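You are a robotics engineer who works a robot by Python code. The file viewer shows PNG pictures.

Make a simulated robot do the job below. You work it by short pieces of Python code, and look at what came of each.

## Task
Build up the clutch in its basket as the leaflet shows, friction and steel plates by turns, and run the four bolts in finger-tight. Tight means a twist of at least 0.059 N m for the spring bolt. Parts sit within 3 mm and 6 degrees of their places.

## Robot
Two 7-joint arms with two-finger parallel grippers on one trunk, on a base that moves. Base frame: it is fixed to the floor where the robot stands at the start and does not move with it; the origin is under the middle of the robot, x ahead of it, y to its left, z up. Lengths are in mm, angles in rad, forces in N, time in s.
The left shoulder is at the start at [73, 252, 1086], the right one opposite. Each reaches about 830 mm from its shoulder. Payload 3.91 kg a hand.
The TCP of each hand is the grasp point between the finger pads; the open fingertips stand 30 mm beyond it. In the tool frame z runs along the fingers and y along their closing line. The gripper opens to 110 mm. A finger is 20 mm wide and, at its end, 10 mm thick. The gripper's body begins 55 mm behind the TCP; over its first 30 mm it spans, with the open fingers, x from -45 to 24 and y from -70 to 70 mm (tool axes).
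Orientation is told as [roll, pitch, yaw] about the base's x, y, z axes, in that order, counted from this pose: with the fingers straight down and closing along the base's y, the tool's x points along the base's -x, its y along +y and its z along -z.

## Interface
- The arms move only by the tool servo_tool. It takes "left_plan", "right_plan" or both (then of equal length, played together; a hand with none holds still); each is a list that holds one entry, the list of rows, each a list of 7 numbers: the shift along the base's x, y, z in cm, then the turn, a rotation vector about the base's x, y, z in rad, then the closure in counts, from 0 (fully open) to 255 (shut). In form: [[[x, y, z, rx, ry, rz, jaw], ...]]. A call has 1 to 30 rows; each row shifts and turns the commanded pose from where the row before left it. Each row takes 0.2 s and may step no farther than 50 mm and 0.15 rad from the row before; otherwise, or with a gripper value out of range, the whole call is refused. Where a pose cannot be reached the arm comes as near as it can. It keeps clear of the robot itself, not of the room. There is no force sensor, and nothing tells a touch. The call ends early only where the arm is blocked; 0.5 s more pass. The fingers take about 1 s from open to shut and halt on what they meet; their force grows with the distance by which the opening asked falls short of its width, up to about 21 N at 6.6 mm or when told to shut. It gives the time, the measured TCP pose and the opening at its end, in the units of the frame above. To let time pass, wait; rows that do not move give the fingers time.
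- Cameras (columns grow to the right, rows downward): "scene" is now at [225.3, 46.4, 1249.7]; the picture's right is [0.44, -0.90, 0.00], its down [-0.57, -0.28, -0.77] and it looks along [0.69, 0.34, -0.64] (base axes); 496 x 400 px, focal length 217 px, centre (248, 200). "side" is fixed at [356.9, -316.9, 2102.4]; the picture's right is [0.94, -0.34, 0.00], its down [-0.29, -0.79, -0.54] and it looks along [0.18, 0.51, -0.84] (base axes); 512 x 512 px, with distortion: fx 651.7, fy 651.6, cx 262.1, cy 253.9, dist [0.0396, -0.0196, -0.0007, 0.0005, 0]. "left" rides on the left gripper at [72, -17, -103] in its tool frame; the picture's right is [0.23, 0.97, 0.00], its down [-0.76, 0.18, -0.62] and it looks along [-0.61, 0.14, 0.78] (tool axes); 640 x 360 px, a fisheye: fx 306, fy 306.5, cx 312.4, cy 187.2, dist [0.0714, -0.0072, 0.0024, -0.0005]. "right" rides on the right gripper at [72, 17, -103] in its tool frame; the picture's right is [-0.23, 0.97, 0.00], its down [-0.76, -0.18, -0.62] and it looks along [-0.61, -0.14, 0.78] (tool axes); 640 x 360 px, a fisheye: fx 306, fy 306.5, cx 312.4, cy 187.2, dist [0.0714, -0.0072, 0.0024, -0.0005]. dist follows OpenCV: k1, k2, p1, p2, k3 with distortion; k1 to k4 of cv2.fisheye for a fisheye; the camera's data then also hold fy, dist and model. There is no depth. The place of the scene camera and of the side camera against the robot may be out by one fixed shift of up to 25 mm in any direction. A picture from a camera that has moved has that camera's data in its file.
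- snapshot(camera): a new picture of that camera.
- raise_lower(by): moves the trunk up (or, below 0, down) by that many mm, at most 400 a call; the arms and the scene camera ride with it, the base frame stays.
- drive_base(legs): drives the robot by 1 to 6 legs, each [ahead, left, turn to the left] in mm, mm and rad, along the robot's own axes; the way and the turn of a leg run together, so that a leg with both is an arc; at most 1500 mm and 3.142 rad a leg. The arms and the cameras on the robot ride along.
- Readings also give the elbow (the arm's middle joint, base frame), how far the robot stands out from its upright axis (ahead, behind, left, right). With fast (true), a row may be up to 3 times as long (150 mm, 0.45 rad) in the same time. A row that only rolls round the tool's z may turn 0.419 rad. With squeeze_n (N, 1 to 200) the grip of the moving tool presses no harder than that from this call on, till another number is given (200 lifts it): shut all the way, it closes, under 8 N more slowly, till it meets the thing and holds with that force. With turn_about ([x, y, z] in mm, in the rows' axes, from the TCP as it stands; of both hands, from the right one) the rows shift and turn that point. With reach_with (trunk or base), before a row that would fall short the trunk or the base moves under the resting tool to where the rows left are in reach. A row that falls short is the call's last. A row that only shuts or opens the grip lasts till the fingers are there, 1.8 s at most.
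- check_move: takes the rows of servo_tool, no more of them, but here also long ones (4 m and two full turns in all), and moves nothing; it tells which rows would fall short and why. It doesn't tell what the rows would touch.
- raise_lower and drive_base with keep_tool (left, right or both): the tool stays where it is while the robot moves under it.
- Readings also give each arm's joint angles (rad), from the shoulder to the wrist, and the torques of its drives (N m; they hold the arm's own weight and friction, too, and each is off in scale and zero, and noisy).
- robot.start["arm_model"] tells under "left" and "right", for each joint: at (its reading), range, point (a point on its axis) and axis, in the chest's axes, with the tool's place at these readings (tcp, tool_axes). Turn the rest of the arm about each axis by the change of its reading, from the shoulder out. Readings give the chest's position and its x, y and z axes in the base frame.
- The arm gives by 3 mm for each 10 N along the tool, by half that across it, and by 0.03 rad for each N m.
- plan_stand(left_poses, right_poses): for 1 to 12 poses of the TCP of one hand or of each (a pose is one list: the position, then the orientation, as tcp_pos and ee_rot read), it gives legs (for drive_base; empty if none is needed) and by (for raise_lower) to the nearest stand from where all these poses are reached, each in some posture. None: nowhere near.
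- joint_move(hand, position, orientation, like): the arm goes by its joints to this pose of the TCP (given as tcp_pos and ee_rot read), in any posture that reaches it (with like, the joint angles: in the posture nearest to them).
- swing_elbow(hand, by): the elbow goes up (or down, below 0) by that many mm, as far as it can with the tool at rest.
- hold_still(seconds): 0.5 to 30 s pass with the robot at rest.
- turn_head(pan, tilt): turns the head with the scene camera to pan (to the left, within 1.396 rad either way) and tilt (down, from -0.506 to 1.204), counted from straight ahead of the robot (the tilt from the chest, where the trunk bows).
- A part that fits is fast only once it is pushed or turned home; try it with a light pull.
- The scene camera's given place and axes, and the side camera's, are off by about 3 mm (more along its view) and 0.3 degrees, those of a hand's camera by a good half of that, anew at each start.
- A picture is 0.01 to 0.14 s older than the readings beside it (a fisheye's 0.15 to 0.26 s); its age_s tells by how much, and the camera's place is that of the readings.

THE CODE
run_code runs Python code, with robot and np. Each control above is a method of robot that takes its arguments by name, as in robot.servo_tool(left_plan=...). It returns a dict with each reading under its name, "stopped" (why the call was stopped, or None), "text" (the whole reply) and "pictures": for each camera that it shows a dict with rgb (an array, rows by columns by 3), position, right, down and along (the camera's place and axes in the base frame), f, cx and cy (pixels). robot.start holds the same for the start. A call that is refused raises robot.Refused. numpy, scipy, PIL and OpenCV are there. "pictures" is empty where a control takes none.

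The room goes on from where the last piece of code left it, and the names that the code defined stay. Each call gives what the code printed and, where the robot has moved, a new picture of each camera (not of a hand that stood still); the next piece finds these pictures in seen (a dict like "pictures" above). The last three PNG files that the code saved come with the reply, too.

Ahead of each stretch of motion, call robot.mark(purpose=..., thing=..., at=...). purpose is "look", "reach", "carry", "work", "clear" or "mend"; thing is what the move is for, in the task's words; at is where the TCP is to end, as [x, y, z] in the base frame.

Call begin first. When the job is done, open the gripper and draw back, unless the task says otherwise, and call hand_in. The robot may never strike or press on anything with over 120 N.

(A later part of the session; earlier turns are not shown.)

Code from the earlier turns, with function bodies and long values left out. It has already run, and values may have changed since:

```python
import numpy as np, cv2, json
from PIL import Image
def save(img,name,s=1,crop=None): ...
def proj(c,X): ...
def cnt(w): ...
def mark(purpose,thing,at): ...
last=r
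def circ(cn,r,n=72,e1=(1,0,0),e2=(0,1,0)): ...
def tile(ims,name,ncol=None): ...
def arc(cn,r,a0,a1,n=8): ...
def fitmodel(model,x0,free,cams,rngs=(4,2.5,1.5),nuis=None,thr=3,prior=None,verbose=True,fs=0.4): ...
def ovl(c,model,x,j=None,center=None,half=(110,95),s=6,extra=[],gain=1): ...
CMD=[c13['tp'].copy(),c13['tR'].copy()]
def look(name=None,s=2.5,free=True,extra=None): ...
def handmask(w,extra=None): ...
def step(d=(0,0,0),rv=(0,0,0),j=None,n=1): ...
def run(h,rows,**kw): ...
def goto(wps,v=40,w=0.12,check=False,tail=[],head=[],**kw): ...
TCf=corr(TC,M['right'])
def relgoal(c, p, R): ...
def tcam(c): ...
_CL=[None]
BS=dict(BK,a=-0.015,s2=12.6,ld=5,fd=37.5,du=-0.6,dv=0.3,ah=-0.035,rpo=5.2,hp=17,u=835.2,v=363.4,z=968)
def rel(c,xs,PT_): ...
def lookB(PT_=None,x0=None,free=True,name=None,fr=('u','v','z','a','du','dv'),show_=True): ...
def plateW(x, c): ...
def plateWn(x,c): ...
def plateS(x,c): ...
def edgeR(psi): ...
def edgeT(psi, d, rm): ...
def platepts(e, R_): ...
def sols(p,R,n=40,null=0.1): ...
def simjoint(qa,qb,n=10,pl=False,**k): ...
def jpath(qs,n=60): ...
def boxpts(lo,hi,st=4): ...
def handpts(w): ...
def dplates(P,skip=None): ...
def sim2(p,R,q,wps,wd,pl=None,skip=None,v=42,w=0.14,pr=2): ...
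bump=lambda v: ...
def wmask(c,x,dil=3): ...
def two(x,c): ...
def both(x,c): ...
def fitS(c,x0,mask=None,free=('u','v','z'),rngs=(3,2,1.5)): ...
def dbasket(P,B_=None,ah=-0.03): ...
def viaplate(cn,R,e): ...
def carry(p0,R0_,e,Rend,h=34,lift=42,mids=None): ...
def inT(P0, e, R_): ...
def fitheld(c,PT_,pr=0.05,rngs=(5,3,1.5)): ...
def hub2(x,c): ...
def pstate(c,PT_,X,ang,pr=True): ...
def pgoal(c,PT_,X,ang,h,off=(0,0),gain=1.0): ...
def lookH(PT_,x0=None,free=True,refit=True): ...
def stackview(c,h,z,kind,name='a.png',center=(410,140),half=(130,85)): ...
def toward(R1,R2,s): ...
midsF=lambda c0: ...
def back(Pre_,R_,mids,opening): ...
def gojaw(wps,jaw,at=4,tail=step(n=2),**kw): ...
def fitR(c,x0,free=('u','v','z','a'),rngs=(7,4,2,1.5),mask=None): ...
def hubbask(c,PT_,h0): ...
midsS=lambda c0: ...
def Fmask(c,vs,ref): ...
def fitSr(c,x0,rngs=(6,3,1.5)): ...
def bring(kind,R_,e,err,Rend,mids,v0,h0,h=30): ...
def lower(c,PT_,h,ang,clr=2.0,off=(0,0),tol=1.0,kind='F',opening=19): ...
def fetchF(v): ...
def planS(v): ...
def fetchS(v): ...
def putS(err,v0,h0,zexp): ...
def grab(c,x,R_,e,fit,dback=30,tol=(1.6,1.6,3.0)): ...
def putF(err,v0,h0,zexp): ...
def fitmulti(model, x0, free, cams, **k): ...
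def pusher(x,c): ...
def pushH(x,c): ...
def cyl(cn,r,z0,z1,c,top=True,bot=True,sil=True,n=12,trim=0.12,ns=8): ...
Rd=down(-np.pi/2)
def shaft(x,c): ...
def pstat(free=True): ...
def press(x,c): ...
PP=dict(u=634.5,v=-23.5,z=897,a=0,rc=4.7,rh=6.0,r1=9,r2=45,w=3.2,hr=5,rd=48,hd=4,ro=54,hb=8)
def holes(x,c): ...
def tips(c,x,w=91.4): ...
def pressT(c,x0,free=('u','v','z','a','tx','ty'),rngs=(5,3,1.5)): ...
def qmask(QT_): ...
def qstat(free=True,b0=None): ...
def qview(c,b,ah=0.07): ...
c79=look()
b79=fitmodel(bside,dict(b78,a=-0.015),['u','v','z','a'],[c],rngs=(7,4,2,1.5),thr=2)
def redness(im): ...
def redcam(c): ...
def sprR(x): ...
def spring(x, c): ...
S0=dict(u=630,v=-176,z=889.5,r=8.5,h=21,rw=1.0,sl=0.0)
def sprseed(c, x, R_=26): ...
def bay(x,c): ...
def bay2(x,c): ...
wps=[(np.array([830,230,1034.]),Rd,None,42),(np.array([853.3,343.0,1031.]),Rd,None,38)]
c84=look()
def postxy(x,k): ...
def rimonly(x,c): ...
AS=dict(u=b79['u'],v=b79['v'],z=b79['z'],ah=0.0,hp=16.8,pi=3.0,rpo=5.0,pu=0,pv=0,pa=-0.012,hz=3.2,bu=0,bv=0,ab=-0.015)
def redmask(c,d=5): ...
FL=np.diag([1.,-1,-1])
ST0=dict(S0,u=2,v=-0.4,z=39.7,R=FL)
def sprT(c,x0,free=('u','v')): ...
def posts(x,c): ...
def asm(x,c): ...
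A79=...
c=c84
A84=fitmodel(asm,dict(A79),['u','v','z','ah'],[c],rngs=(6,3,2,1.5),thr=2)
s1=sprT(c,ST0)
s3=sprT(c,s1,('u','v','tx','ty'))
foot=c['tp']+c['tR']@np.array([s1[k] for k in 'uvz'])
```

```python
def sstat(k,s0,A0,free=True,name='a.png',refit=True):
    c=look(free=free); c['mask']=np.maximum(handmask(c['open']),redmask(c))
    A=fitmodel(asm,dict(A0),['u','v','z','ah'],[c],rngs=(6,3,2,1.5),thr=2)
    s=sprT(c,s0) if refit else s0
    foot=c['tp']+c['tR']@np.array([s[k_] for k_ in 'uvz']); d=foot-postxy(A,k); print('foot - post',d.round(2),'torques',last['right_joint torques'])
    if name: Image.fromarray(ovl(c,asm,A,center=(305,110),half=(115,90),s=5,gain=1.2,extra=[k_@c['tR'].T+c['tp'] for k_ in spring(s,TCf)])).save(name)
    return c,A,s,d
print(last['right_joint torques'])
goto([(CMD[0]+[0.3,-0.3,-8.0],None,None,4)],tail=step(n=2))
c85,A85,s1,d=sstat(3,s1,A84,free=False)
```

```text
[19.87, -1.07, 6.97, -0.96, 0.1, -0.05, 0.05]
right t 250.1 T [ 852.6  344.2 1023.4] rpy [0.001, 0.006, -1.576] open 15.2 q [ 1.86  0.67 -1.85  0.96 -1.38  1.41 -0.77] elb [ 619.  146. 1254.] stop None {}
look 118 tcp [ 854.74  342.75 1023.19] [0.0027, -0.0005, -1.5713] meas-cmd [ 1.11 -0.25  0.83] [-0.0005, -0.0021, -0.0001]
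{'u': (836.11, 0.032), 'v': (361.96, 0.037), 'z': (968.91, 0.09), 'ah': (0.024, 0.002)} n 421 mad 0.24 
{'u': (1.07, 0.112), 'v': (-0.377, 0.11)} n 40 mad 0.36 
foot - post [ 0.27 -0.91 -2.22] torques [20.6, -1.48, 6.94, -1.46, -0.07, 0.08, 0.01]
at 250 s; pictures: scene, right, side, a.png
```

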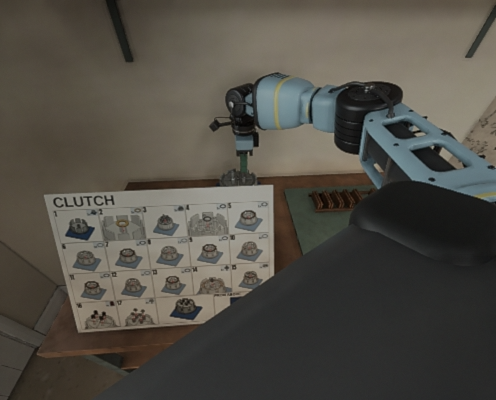

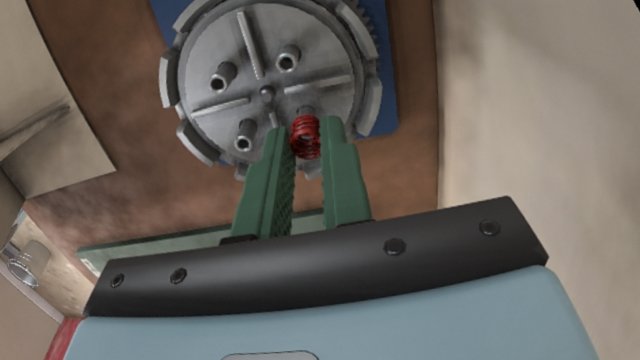

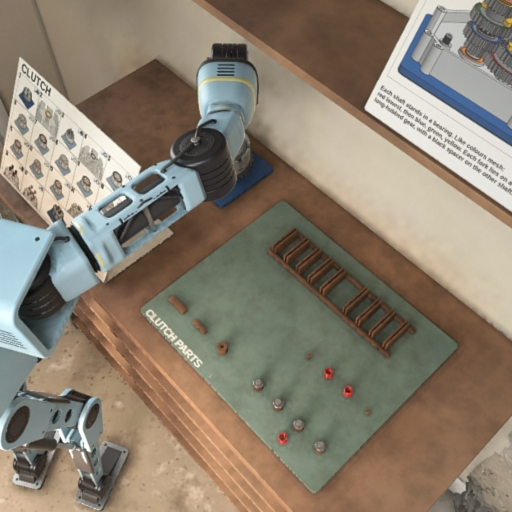

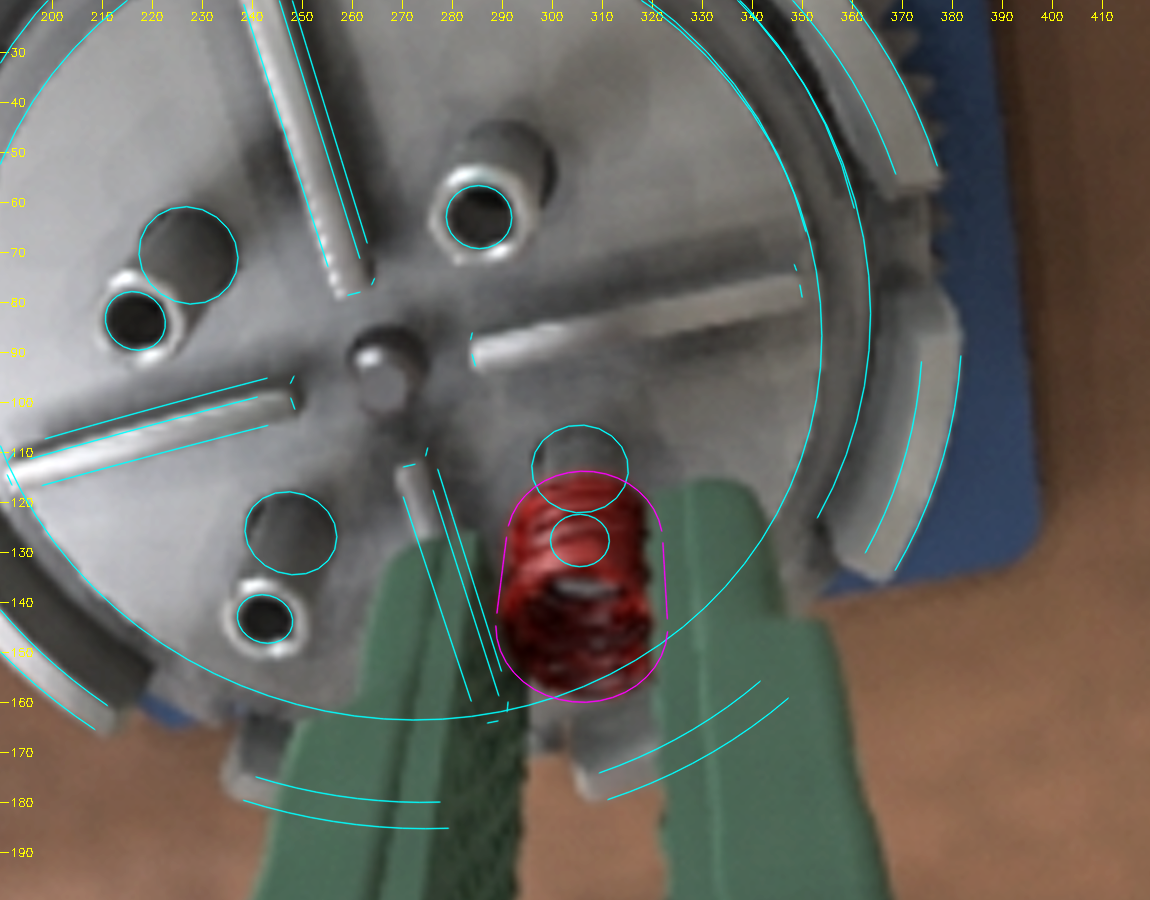

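```python
goto([(CMD[0]+[0.0,0.5,-15.5],None,None,6)],tail=step(n=2))
c86,A86,s1,d=sstat(3,s1,A85,free=False)
```

```text
right t 251.4 T [ 853.   346.3 1006.2] rpy [0.003, 0.004, -1.574] open 15.2 q [ 1.84  0.65 -1.85  0.95 -1.39  1.39 -0.77] elb [ 618.  149. 1244.] stop None {}
look 119 tcp [ 854.76  344.46 1007.14] [0.0023, 0.0017, -1.5731] meas-cmd [1.13 0.95 0.27] [0.0018, -0.0016, -0.0018]
{'u': (836.1, 0.031), 'v': (362.5, 0.034), 'z': (968.64, 0.075), 'ah': (0.024, 0.002)} n 433 mad 0.26 
{'u': (1.212, 0.105), 'v': (-0.039, 0.091)} n 42 mad 0.2 
foot - post [  0.62   0.48 -18.  ] torques [20.16, -1.38, 6.98, -1.29, 0.09, -0.08, 0.04]
at 251 s; pictures: scene, right, side, a.png
```

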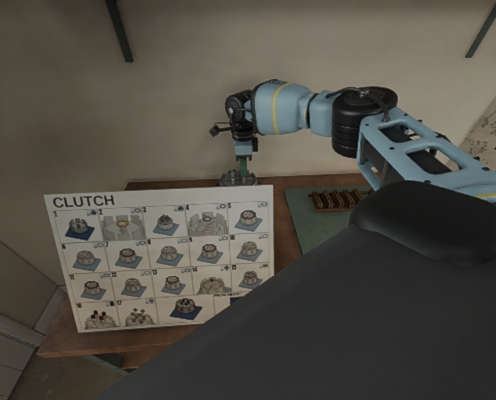

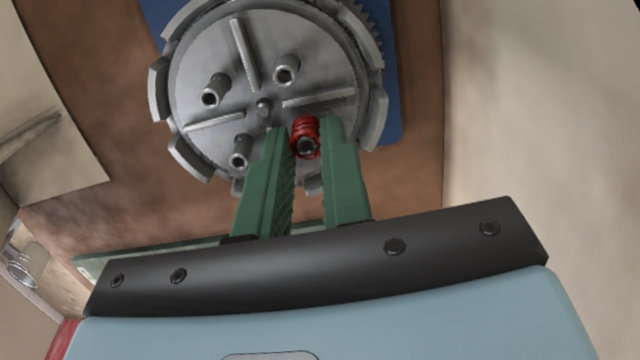

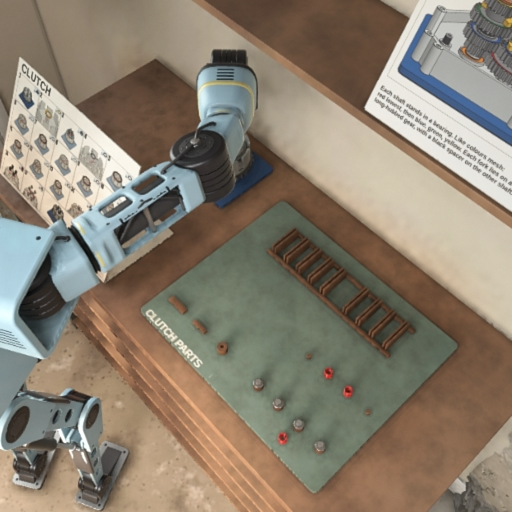

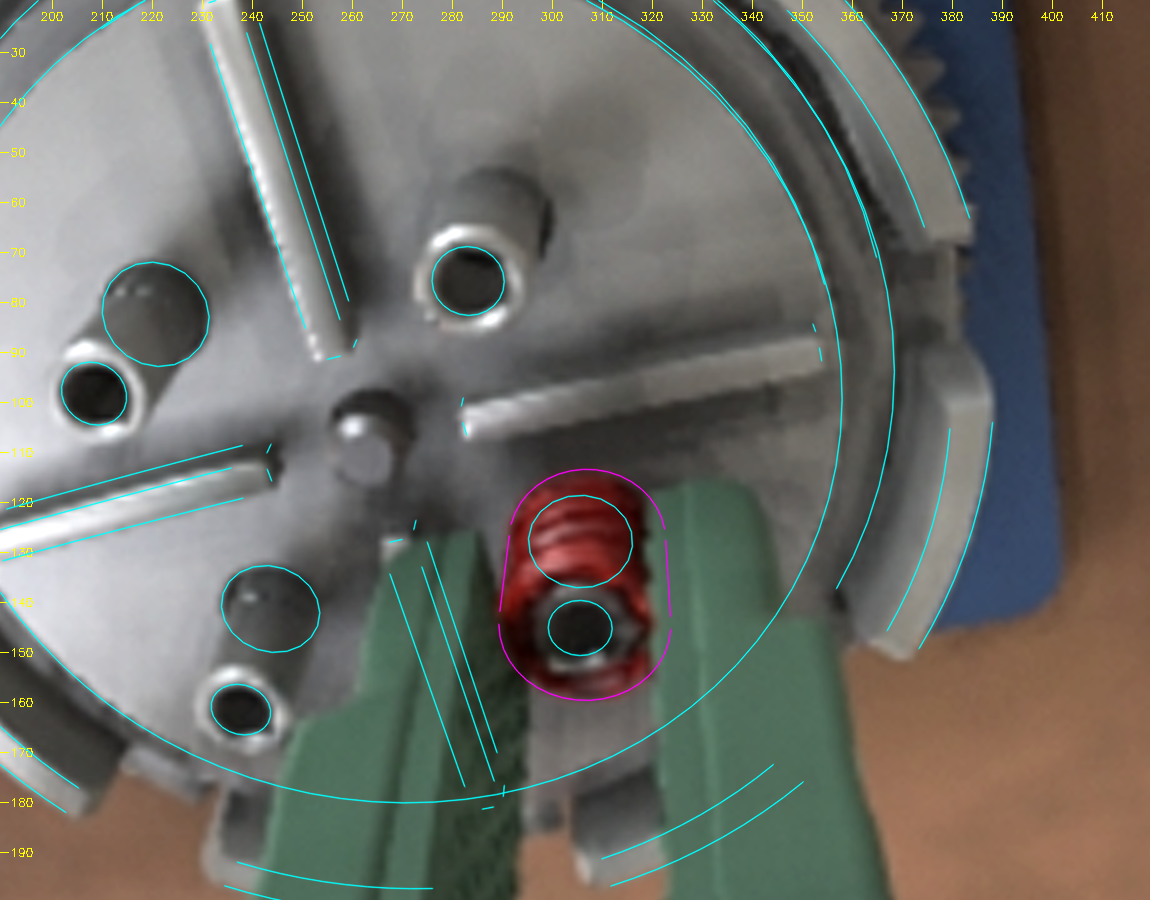

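```python
def letgo(dz=-1.5,w=25,up=24,what='spring'):
    run('right',step((0,0,dz),j=255))
    mark('clear',what,CMD[0]+[0,0,up])
    run('right',step(j=cnt(w))+step((0,0,up*0.35),j=cnt(w))+step((0,0,up*0.65),j=cnt(w)))
letgo()
c87=look(); save(c87['rgb'][20:220,180:420],'a.png',5)
mark('reach','spring',(628.9,-177,930))
wps=[(np.array([800,240,1030.]),Rd,None,42),(np.array([628.9,-177,950.]),Rd,None,42)]
goto(wps,tail=step(n=2))
c88=look(); c=c88
x=sprseed(c,dict(S0,u=628.5,v=-177)); rc=redcam(c); rc['mask']=None
x=fitmodel(spring,x,['u','v'],[rc],rngs=(4,2.5,1.5),thr=6); x2=fitmodel(spring,x,['u','v','z'],[rc],rngs=(2,1.5),thr=6)
Image.fromarray(ovl(c,spring,x,half=60,s=8,gain=1.2)).save('b.png')
```

```text
right t 251.8 T [ 852.5  344.1 1006.5] rpy [0.003, 0.004, -1.574] open 15.2 q [ 1.84  0.66 -1.85  0.95 -1.39  1.39 -0.77] elb [ 620.  149. 1246.] stop None {}
right t 253.1 T [ 853.2  342.5 1030.4] rpy [0.003, 0.004, -1.574] open 25.2 q [ 1.87  0.67 -1.85  0.96 -1.39  1.43 -0.77] elb [ 618.  143. 1257.] stop None {}
look 120 tcp [ 852.46  343.53 1031.07] [0.0028, -0.0003, -1.5727] meas-cmd [-1.17  0.02  1.71] [-0.0002, -0.0022, -0.0014]
right t 256.7 T [ 626.3 -175.2  950.4] rpy [0.003, 0.004, -1.574] open 25.2 q [ 1.94  2.08 -1.92  1.6  -1.65  1.35 -1.5 ] elb [ 326. -168. 1206.] stop None {}
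look 121 tcp [ 628.35 -177.18  950.13] [0.0032, 0.0017, -1.5717] meas-cmd [-0.55 -0.18  0.13] [0.0017, -0.0032, -0.0009]
{'u': (628.93, 0.071), 'v': (-176.82, 0.106)} n 66 mad 0.31 
{'u': (629.11, 0.109), 'v': (-175.67, 0.409), 'z': (892.02, 0.879)} n 66 mad 0.26
at 257 s; pictures: scene, right, side, a.png, b.png
```

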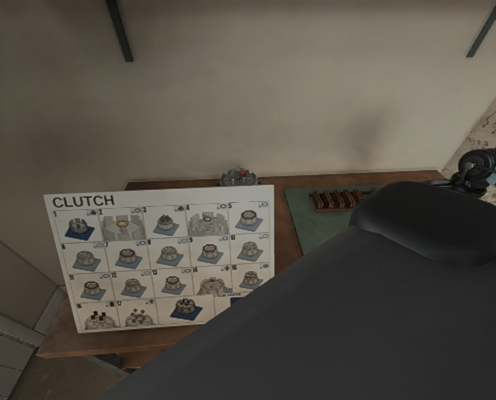

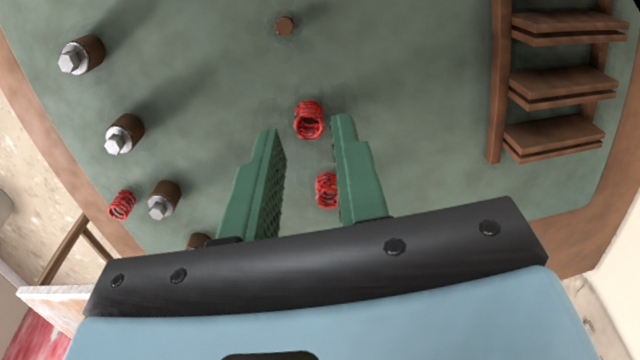

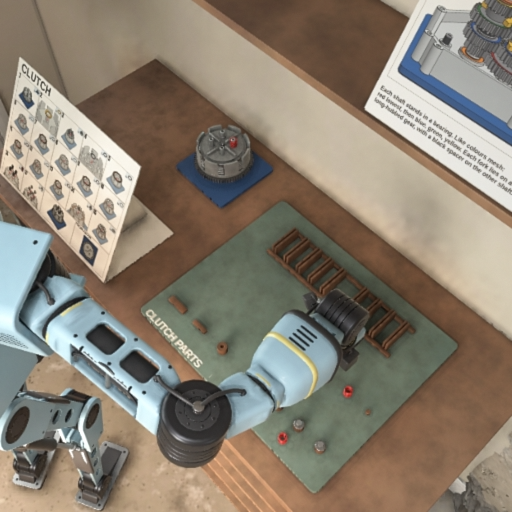

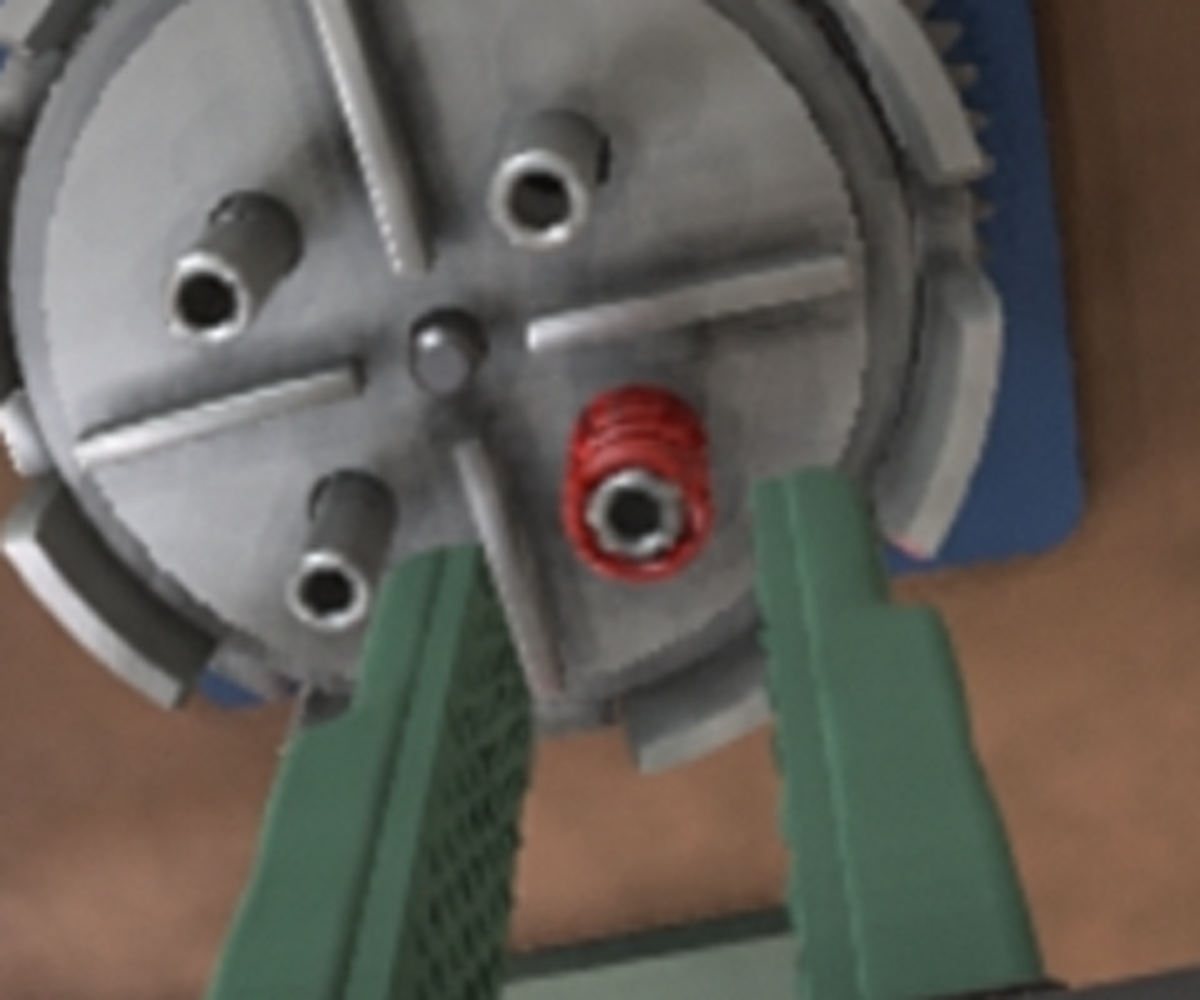

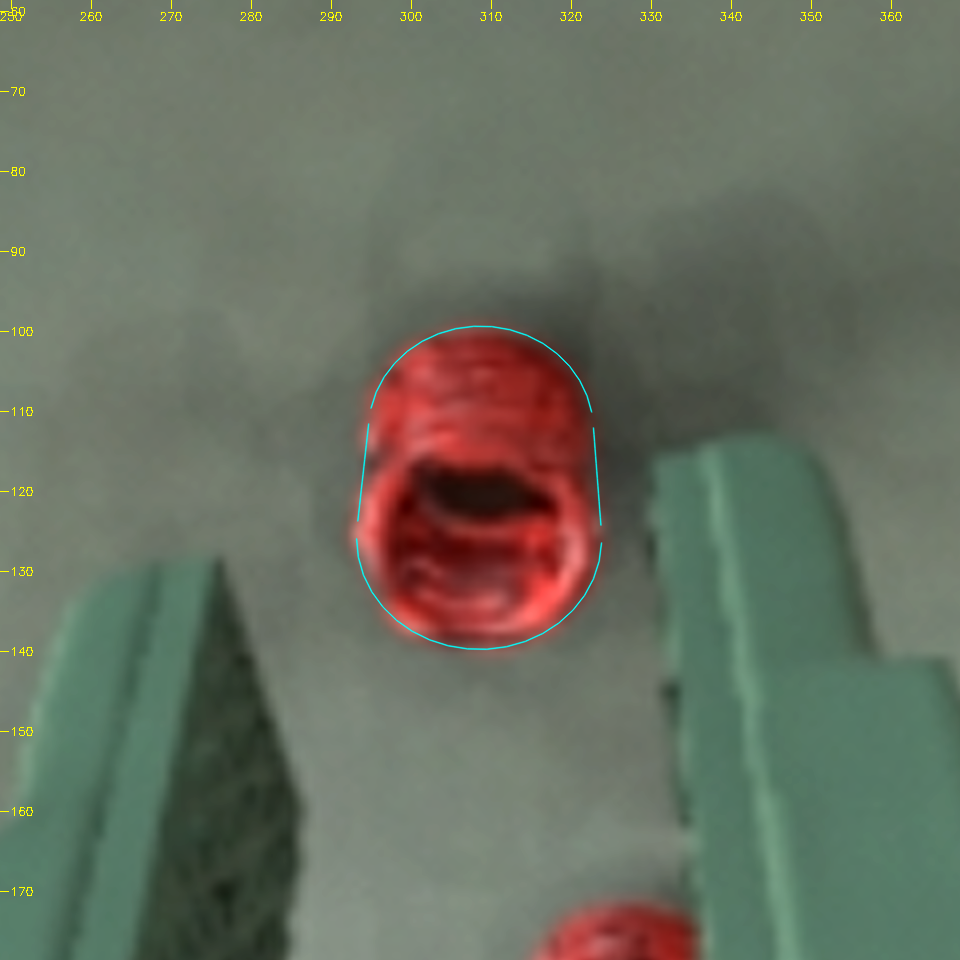

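```python
def spick(c,x,hz=39.6):
    p,R=relgoal(c,(x['u']+0.4,x['v'],x['z']+hz),Rd)
    goto([(p,R,None,12)],tail=step(n=1)+step(j=255))
    c=look(free=False); print('opening',last['right_opening'],'tcp',c['tp'].round(2))
    return c
c89=spick(c88,x)
s2_=sprT(c89,dict(ST0,u=0,z=c89['tp'][2]-889.4))
Image.fromarray(ovl(tcam(c89),spring,s2_,half=50,s=8,gain=1.2)).save('b.png')
if 13<last['right_opening']<17:
    k=2; pt=postxy(dict(A86,u=835.7,v=362.3,z=968.5),k); goal=pt+[0.3,-s2_['u'],s2_['z']+6]
    mark('carry','spring',goal-[0,0,25])
    wps=[(CMD[0]+[0,0,10],None,None,10),(CMD[0]+[0,0,30],None,None,20),(np.array([790,230,1034.]),Rd,None,42),(goal,Rd,None,38)]
    goto(wps,tail=step(n=2))
    c90,A90,s2_,d=sstat(k,s2_,dict(A86,u=835.7,v=362.3,z=968.5))
```

```text
right t 258.0 T [ 628.9 -177.1  930.9] rpy [0.002, 0.003, -1.565] open 15.4 q [ 1.96  2.06 -1.99  1.57 -1.65  1.3  -1.51] elb [ 332. -164. 1202.] stop None {}
look 122 tcp [ 628.54 -176.27  931.45] [0.0016, 0.0004, -1.5647] meas-cmd [-1.2   0.42  2.44] [0.0004, -0.0016, 0.0061]
opening 15.4 tcp [ 628.54 -176.27  931.45]
{'u': (-0.025, 0.101), 'v': (-0.556, 0.097)} n 41 mad 0.3 
right t 262.0 T [ 816.9  347.9 1035.2] rpy [0.002, 0.003, -1.565] open 15.4 q [ 1.88  0.74 -1.83  1.18 -1.43  1.43 -0.63] elb [ 618.  117. 1264.] stop None {}
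look 123 tcp [ 817.27  347.82 1035.14] [0.0033, 0.0014, -1.5639] meas-cmd [-1.48  3.59  1.8 ] [0.0014, -0.0033, 0.0069]
{'u': (834.04, 0.031), 'v': (362.3, 0.045), 'z': (968.68, 0.098), 'ah': (0.02, 0.002)} n 390 mad 0.24 
{'u': (-0.01, 0.103), 'v': (-0.224, 0.083)} n 41 mad 0.17 
foot - post [0.45 3.61 7.62] torques [19.75, -1.15, 8.23, -0.48, 0.05, -0.15, 0.04]
at 262 s; pictures: scene, right, side, b.png, a.png
```

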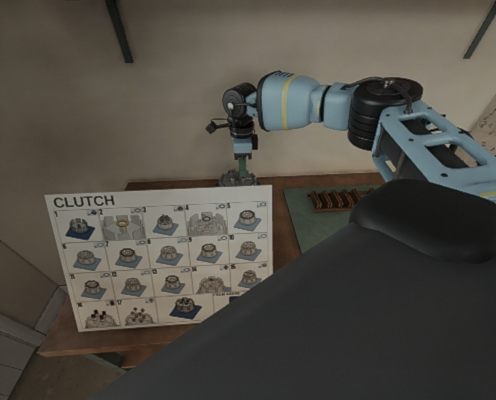

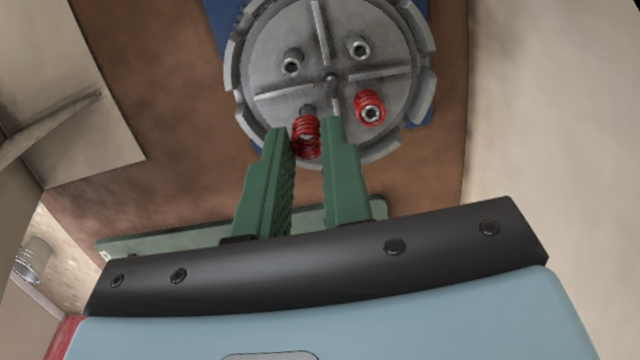

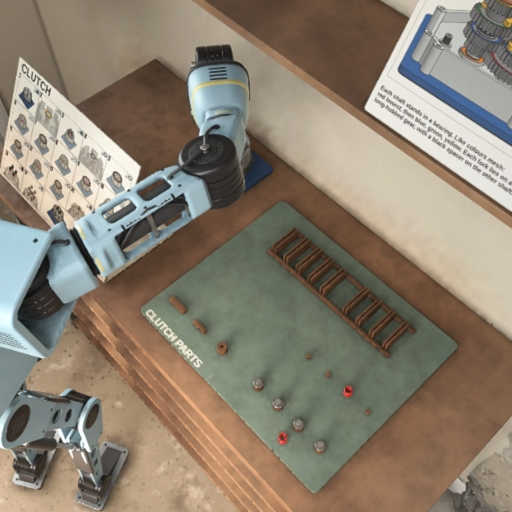

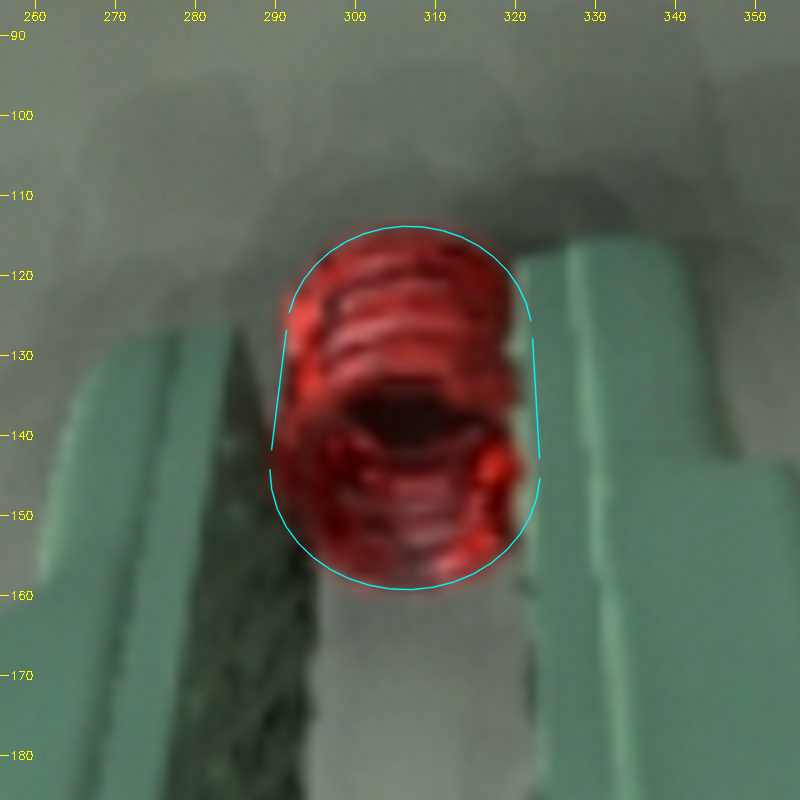

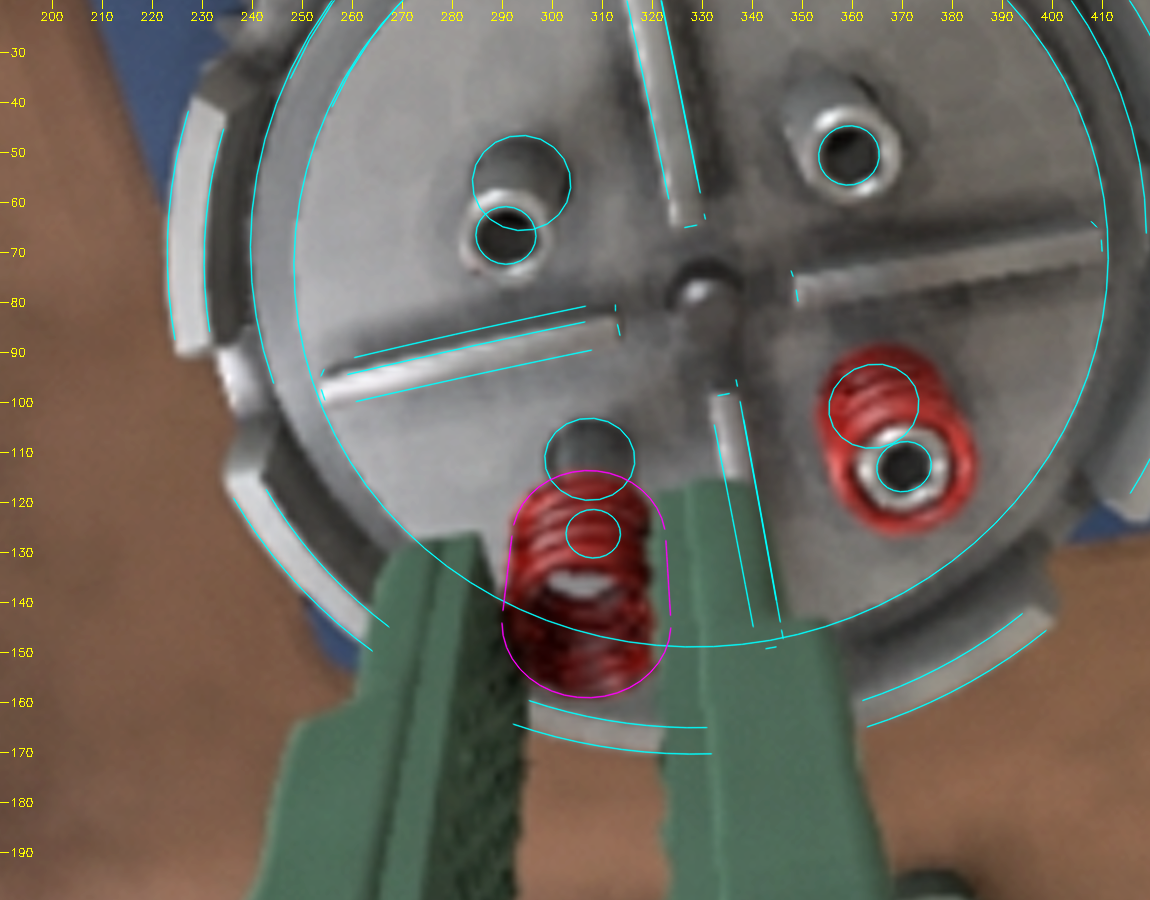

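```python
goto([(CMD[0]-d+[0,0,2.0],None,None,6)],tail=step(n=2))
c91,A91,s2_,d=sstat(2,s2_,A90,name=None)
```

```text
right t 262.8 T [ 817.2  342.6 1028.7] rpy [0.002, 0.003, -1.565] open 15.4 q [ 1.87  0.76 -1.83  1.19 -1.43  1.42 -0.63] elb [ 614.  113. 1260.] stop None {}
look 124 tcp [ 817.96  342.08 1029.29] [0.0026, 0.0009, -1.5644] meas-cmd [0.04 0.56 1.12] [0.0006, -0.002, 0.005]
{'u': (834.91, 0.03), 'v': (362.87, 0.049), 'z': (968.56, 0.098), 'ah': (0.02, 0.002)} n 377 mad 0.26 
{'u': (-0.084, 0.117), 'v': (-0.264, 0.086)} n 41 mad 0.27 
foot - post [ 0.22 -2.81  1.89] torques [19.04, -1.7, 8.59, -1.38, 0.05, -0.02, 0.02]
at 263 s; pictures: scene, right, side
```

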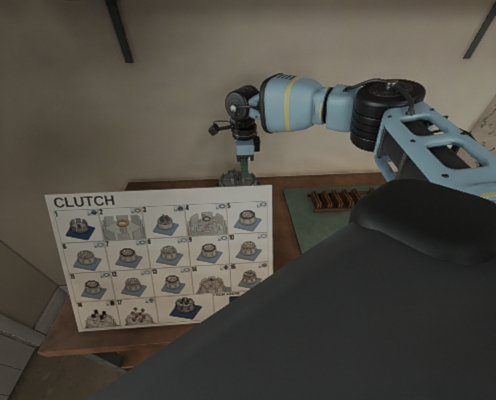

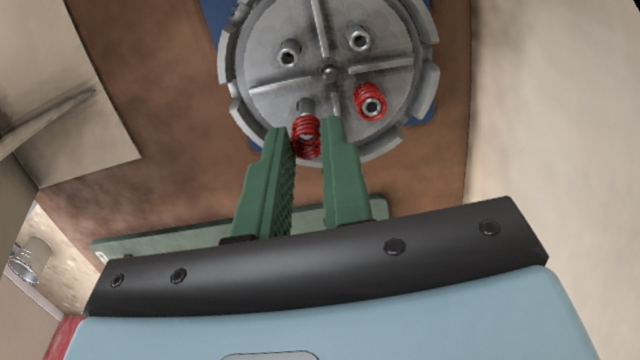

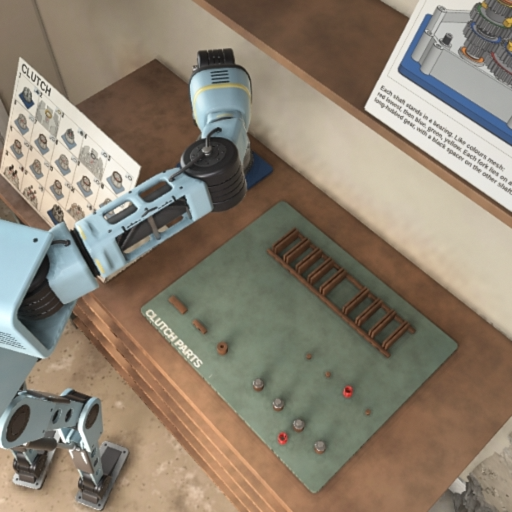

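```python
goto([(CMD[0]+[-0.2,2.5,-0.3],None,None,6)],tail=step(n=2))
c92,A92,s2_,d=sstat(2,s2_,A91,name=None)
```

```text
right t 263.5 T [ 816.7  343.7 1029.2] rpy [0.002, 0.003, -1.565] open 15.4 q [ 1.87  0.75 -1.83  1.19 -1.43  1.42 -0.63] elb [ 614.  114. 1262.] stop None {}
look 125 tcp [ 817.68  342.69 1027.93] [0.0018, 0.0005, -1.5635] meas-cmd [-0.05 -1.47 -0.22] [0.0001, -0.0008, 0.005]
{'u': (834.62, 0.029), 'v': (361.18, 0.046), 'z': (967.2, 0.093), 'ah': (0.02, 0.002)} n 388 mad 0.24 
{'u': (-0.038, 0.102), 'v': (-0.258, 0.085)} n 41 mad 0.21 
foot - post [ 0.2  -0.48  1.89] torques [19.06, -1.05, 7.96, -0.47, 0.03, -0.08, 0.0]
at 264 s; pictures: scene, side
```

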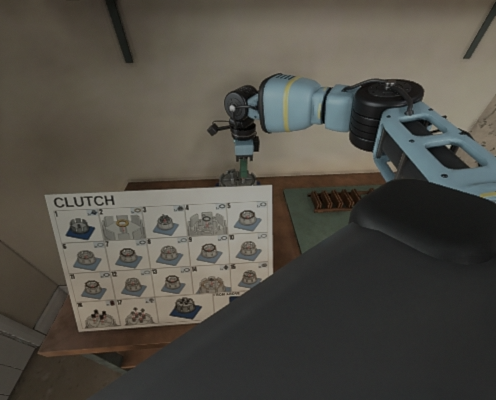

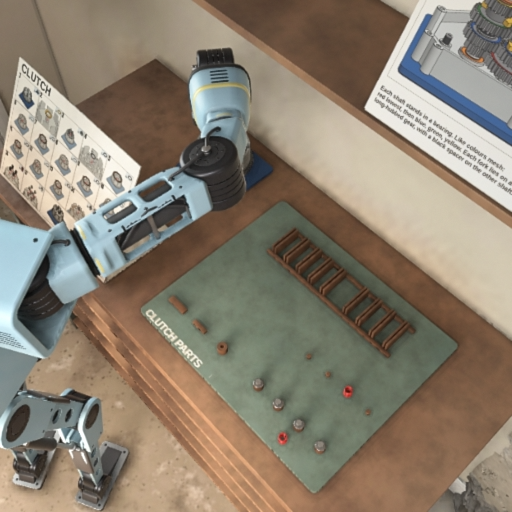

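```python
goto([(CMD[0]+[-0.1,0.3,-6.0],None,None,3)],tail=step(n=2))
c93,A93,s2_,d=sstat(2,s2_,A92,name=None,free=False)
if d[2]<-2.5 and np.hypot(*d[:2])<1.5 and last['right_joint torques'][0]>18:
    goto([(CMD[0]+[-0.5*d[0],-0.5*d[1],-18.6-d[2]],None,None,6)],tail=step(n=2))
    c94,A94,s2_,d=sstat(2,s2_,A93,free=False)
```

```text
right t 264.8 T [ 817.1  345.6 1023.9] rpy [0.002, 0.003, -1.565] open 15.4 q [ 1.86  0.75 -1.83  1.19 -1.44  1.41 -0.63] elb [ 615.  112. 1259.] stop None {}
look 126 tcp [ 817.88  344.66 1022.7 ] [0.0033, 0.0006, -1.5626] meas-cmd [0.26 0.57 0.6 ] [0.0002, -0.0021, 0.0048]
{'u': (835.34, 0.027), 'v': (362.64, 0.043), 'z': (967.94, 0.086), 'ah': (0.021, 0.001)} n 387 mad 0.2 
{'u': (-0.036, 0.112), 'v': (-0.25, 0.094)} n 41 mad 0.28 
foot - post [-0.28  0.06 -4.08] torques [18.39, -0.9, 7.97, -1.02, 0.17, -0.1, 0.05]
right t 266.1 T [ 817.4  344.3 1008.2] rpy [0.002, 0.003, -1.565] open 15.4 q [ 1.84  0.75 -1.84  1.18 -1.44  1.38 -0.63] elb [ 612.  118. 1250.] stop None {}
look 127 tcp [ 817.1   344.41 1007.84] [0.003, 0.0016, -1.5633] meas-cmd [-0.65  0.35  0.26] [0.0011, -0.0018, 0.0041]
{'u': (834.61, 0.027), 'v': (362.74, 0.041), 'z': (968.89, 0.072), 'ah': (0.021, 0.001)} n 384 mad 0.22 
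{'u': (0.001, 0.11), 'v': (-0.289, 0.093)} n 41 mad 0.29 
foot - post [ -0.37  -0.21 -19.9 ] torques [19.56, -1.1, 8.0, -1.43, 0.09, -0.01, -0.03]
at 266 s; pictures: scene, right, side, a.png
```

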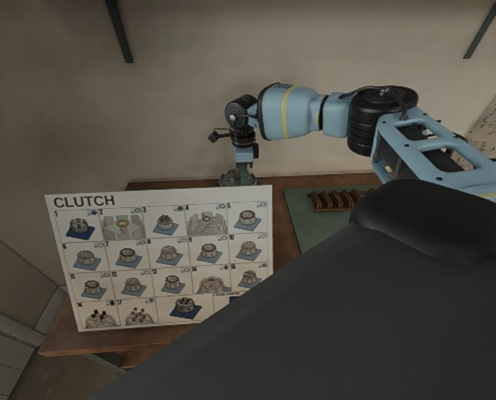

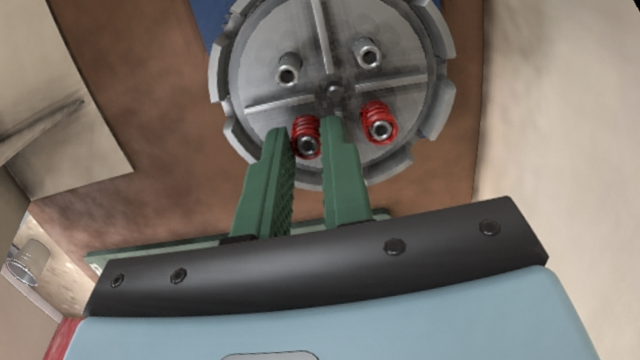

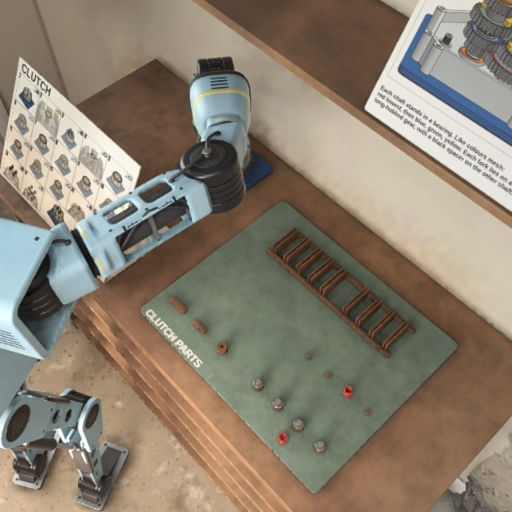

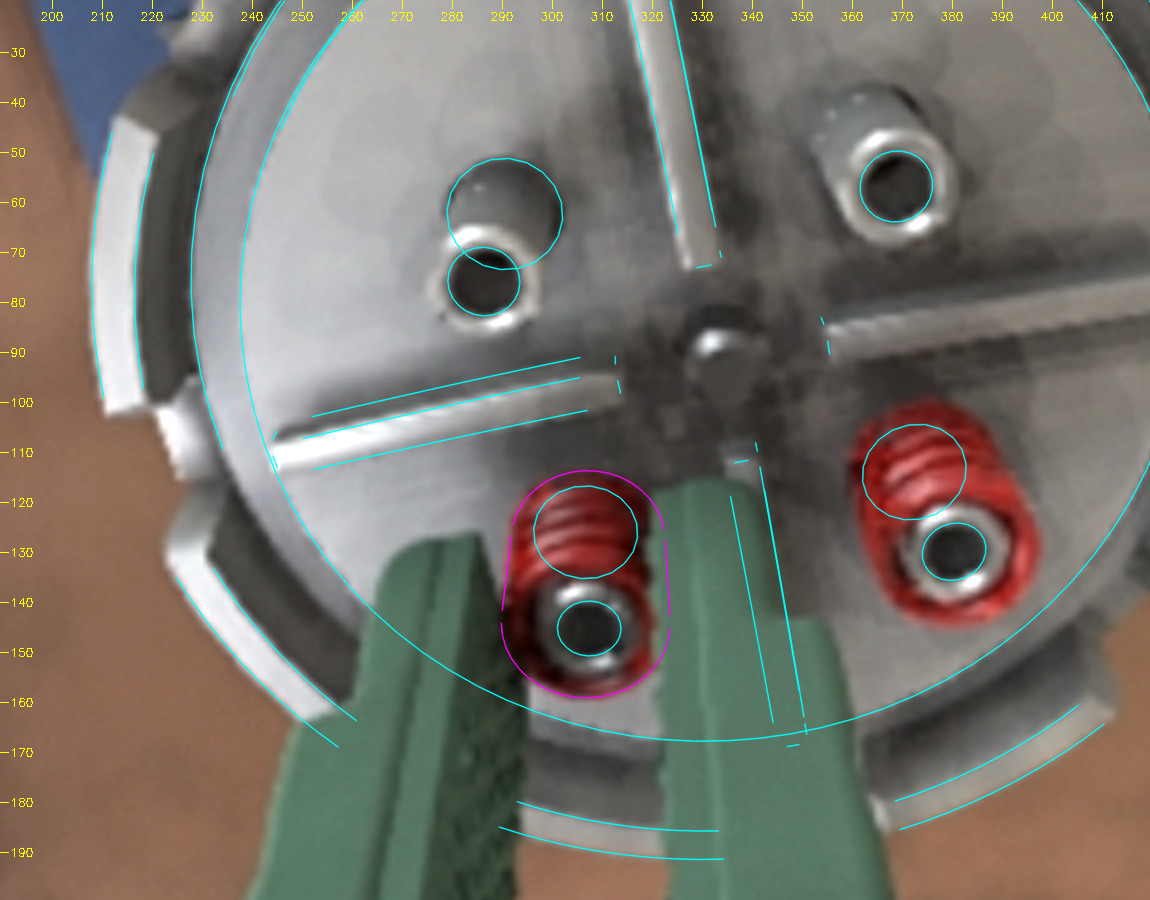

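```python
def letgo(w=25,up=24,what='spring'):
    mark('clear',what,CMD[0]+[0,0,up])
    run('right',step(j=cnt(w))+step((0,0,up*0.35),j=cnt(w))+step((0,0,up*0.65),j=cnt(w)))
def ease(wps,d=24):
    # slow down over the last stretch
    p1=wps[-2][0] if len(wps)>1 else CMD[0]; p2,R,j,v=wps[-1]; e=(p2-p1)/np.linalg.norm(p2-p1)
    return wps[:-1]+[(p2-e*d,R,j,v),(p2-e*d*0.25,R,j,d),(p2,R,j,d)]
def sreach(u,v,via=(800,240,1030.)):
    mark('reach','spring',(u,v,930))
    goto(ease([(np.array(via,float),Rd,None,42),(np.array([u+0.4,v,950.]),Rd,None,42)]),tail=step(n=1))
    c=look(); x=sprseed(c,dict(S0,u=u,v=v)); rc=redcam(c); rc['mask']=None
    x=fitmodel(spring,x,['u','v'],[rc],rngs=(4,2.5,1.5),thr=6)
    Image.fromarray(ovl(c,spring,x,half=60,s=6,gain=1.2)).save('b.png'); return c,x
letgo()
c95,x=sreach(628.8,-228.8)
```

```text
right t 267.4 T [ 816.8  343.6 1032.4] rpy [0.002, 0.003, -1.565] open 24.8 q [ 1.87  0.75 -1.82  1.19 -1.44  1.43 -0.63] elb [ 614.  112. 1260.] stop None {}
right t 270.9 T [ 628.6 -228.6  951.2] rpy [-0.003, 0.001, -1.569] open 24.8 q [ 1.97  2.05 -1.94  1.39 -1.62  1.36 -1.68] elb [ 328. -168. 1207.] stop None {}
look 128 tcp [ 629.01 -229.74  950.84] [-0.0014, -0.0003, -1.5689] meas-cmd [-0.19 -0.94  0.84] [-0.0003, 0.0014, 0.0019]
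{'u': (628.13, 0.072), 'v': (-230.9, 0.106)} n 66 mad 0.29
at 271 s; pictures: scene, right, side, b.png
```

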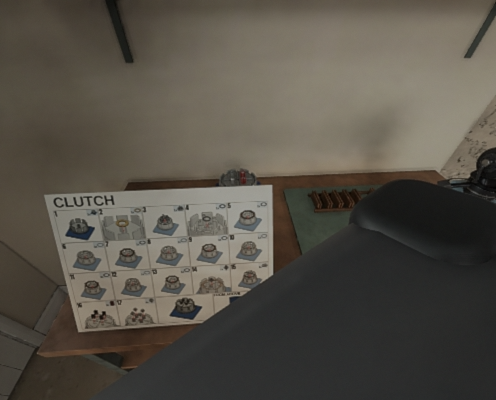

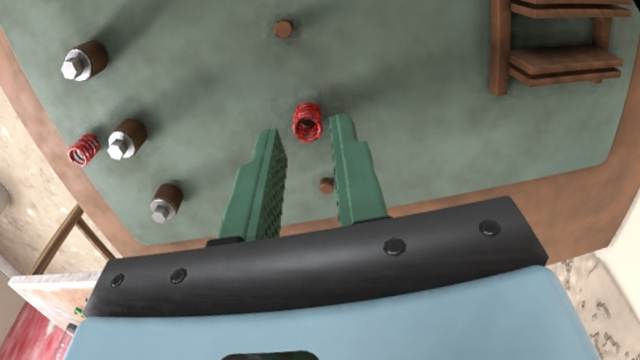

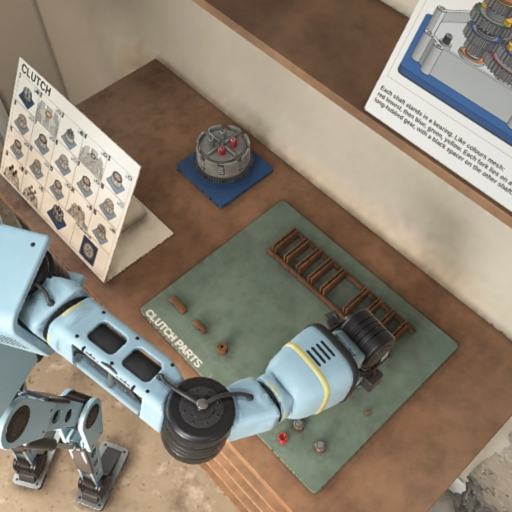

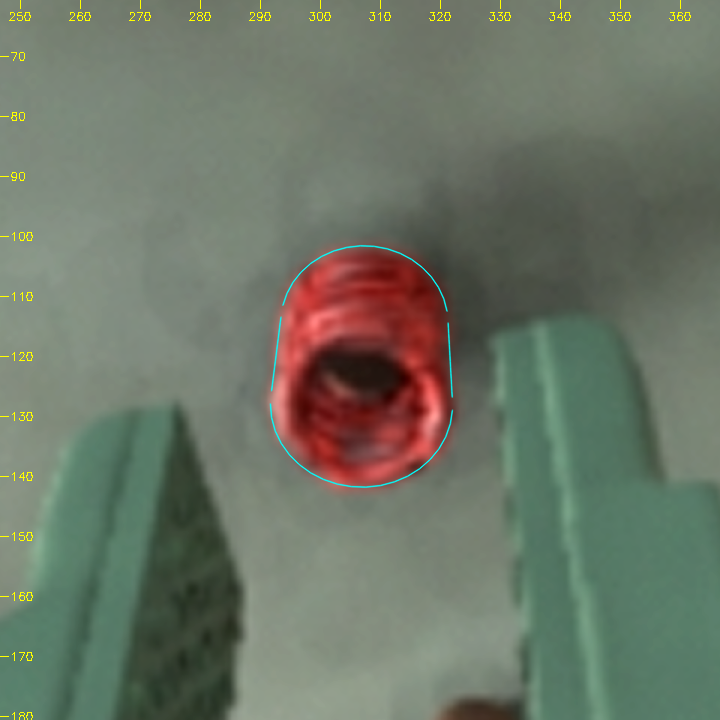

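```python
AN=dict(A86,u=835.3,v=362.4,z=968.4,ah=0.021)
def scarry(k,c,via=(790,230,1042.)):
    s=sprT(c,dict(ST0,u=0,z=c['tp'][2]-889.4))
    assert 13<last['right_opening']<17
    goal=postxy(AN,k)+[0.3,-s['u'],s['z']+5.5]
    mark('carry','spring',goal-[0,0,25])
    wps=[(CMD[0]+[0,0,10],None,None,10),(CMD[0]+[0,0,32],None,None,22),(np.array(via,float),Rd,None,42),(goal+[-4,-16,5],Rd,None,40),(goal+[-0.8,-3,2],Rd,None,20),(goal,Rd,None,20)]
    goto(wps,tail=step(n=2))
    return sstat(k,s,AN)
c96=spick(c95,x)
c97,A97,s3_,d=scarry(0,c96)
```

```text
right t 272.2 T [ 627.5 -230.5  929.2] rpy [-0.003, -0.003, -1.573] open 15.4 q [ 1.98  2.03 -2.02  1.36 -1.61  1.29 -1.68] elb [ 338. -165. 1208.] stop None {}
look 129 tcp [ 628.95 -230.26  928.15] [-0.0025, -0.0016, -1.5716] meas-cmd [ 0.27 -0.06 -0.31] [-0.0016, 0.0025, -0.0008]
opening 15.4 tcp [ 628.95 -230.26  928.15]
{'u': (2.801, 0.093), 'v': (-0.273, 0.081)} n 42 mad 0.22 
right t 276.7 T [ 850.6  380.9 1030.9] rpy [-0.003, -0.003, -1.573] open 15.4 q [ 1.83  0.56 -1.8   0.85 -1.41  1.46 -0.76] elb [ 615.  181. 1250.] stop None {}
look 130 tcp [ 850.23  380.98 1029.91] [-0.0011, -0.0026, -1.5699] meas-cmd [-2.67  3.33  0.45] [-0.0026, 0.0011, 0.0009]
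{'u': (834.25, 0.044), 'v': (363.31, 0.053), 'z': (967.89, 0.122), 'ah': (0.025, 0.002)} n 359 mad 0.3 
{'u': (2.833, 0.113), 'v': (-0.153, 0.089)} n 41 mad 0.31 
foot - post [-1.45  2.29  6.46] torques [21.17, -0.67, 6.59, -1.32, 0.07, -0.09, 0.0]
at 277 s; pictures: scene, right, side, a.png
```

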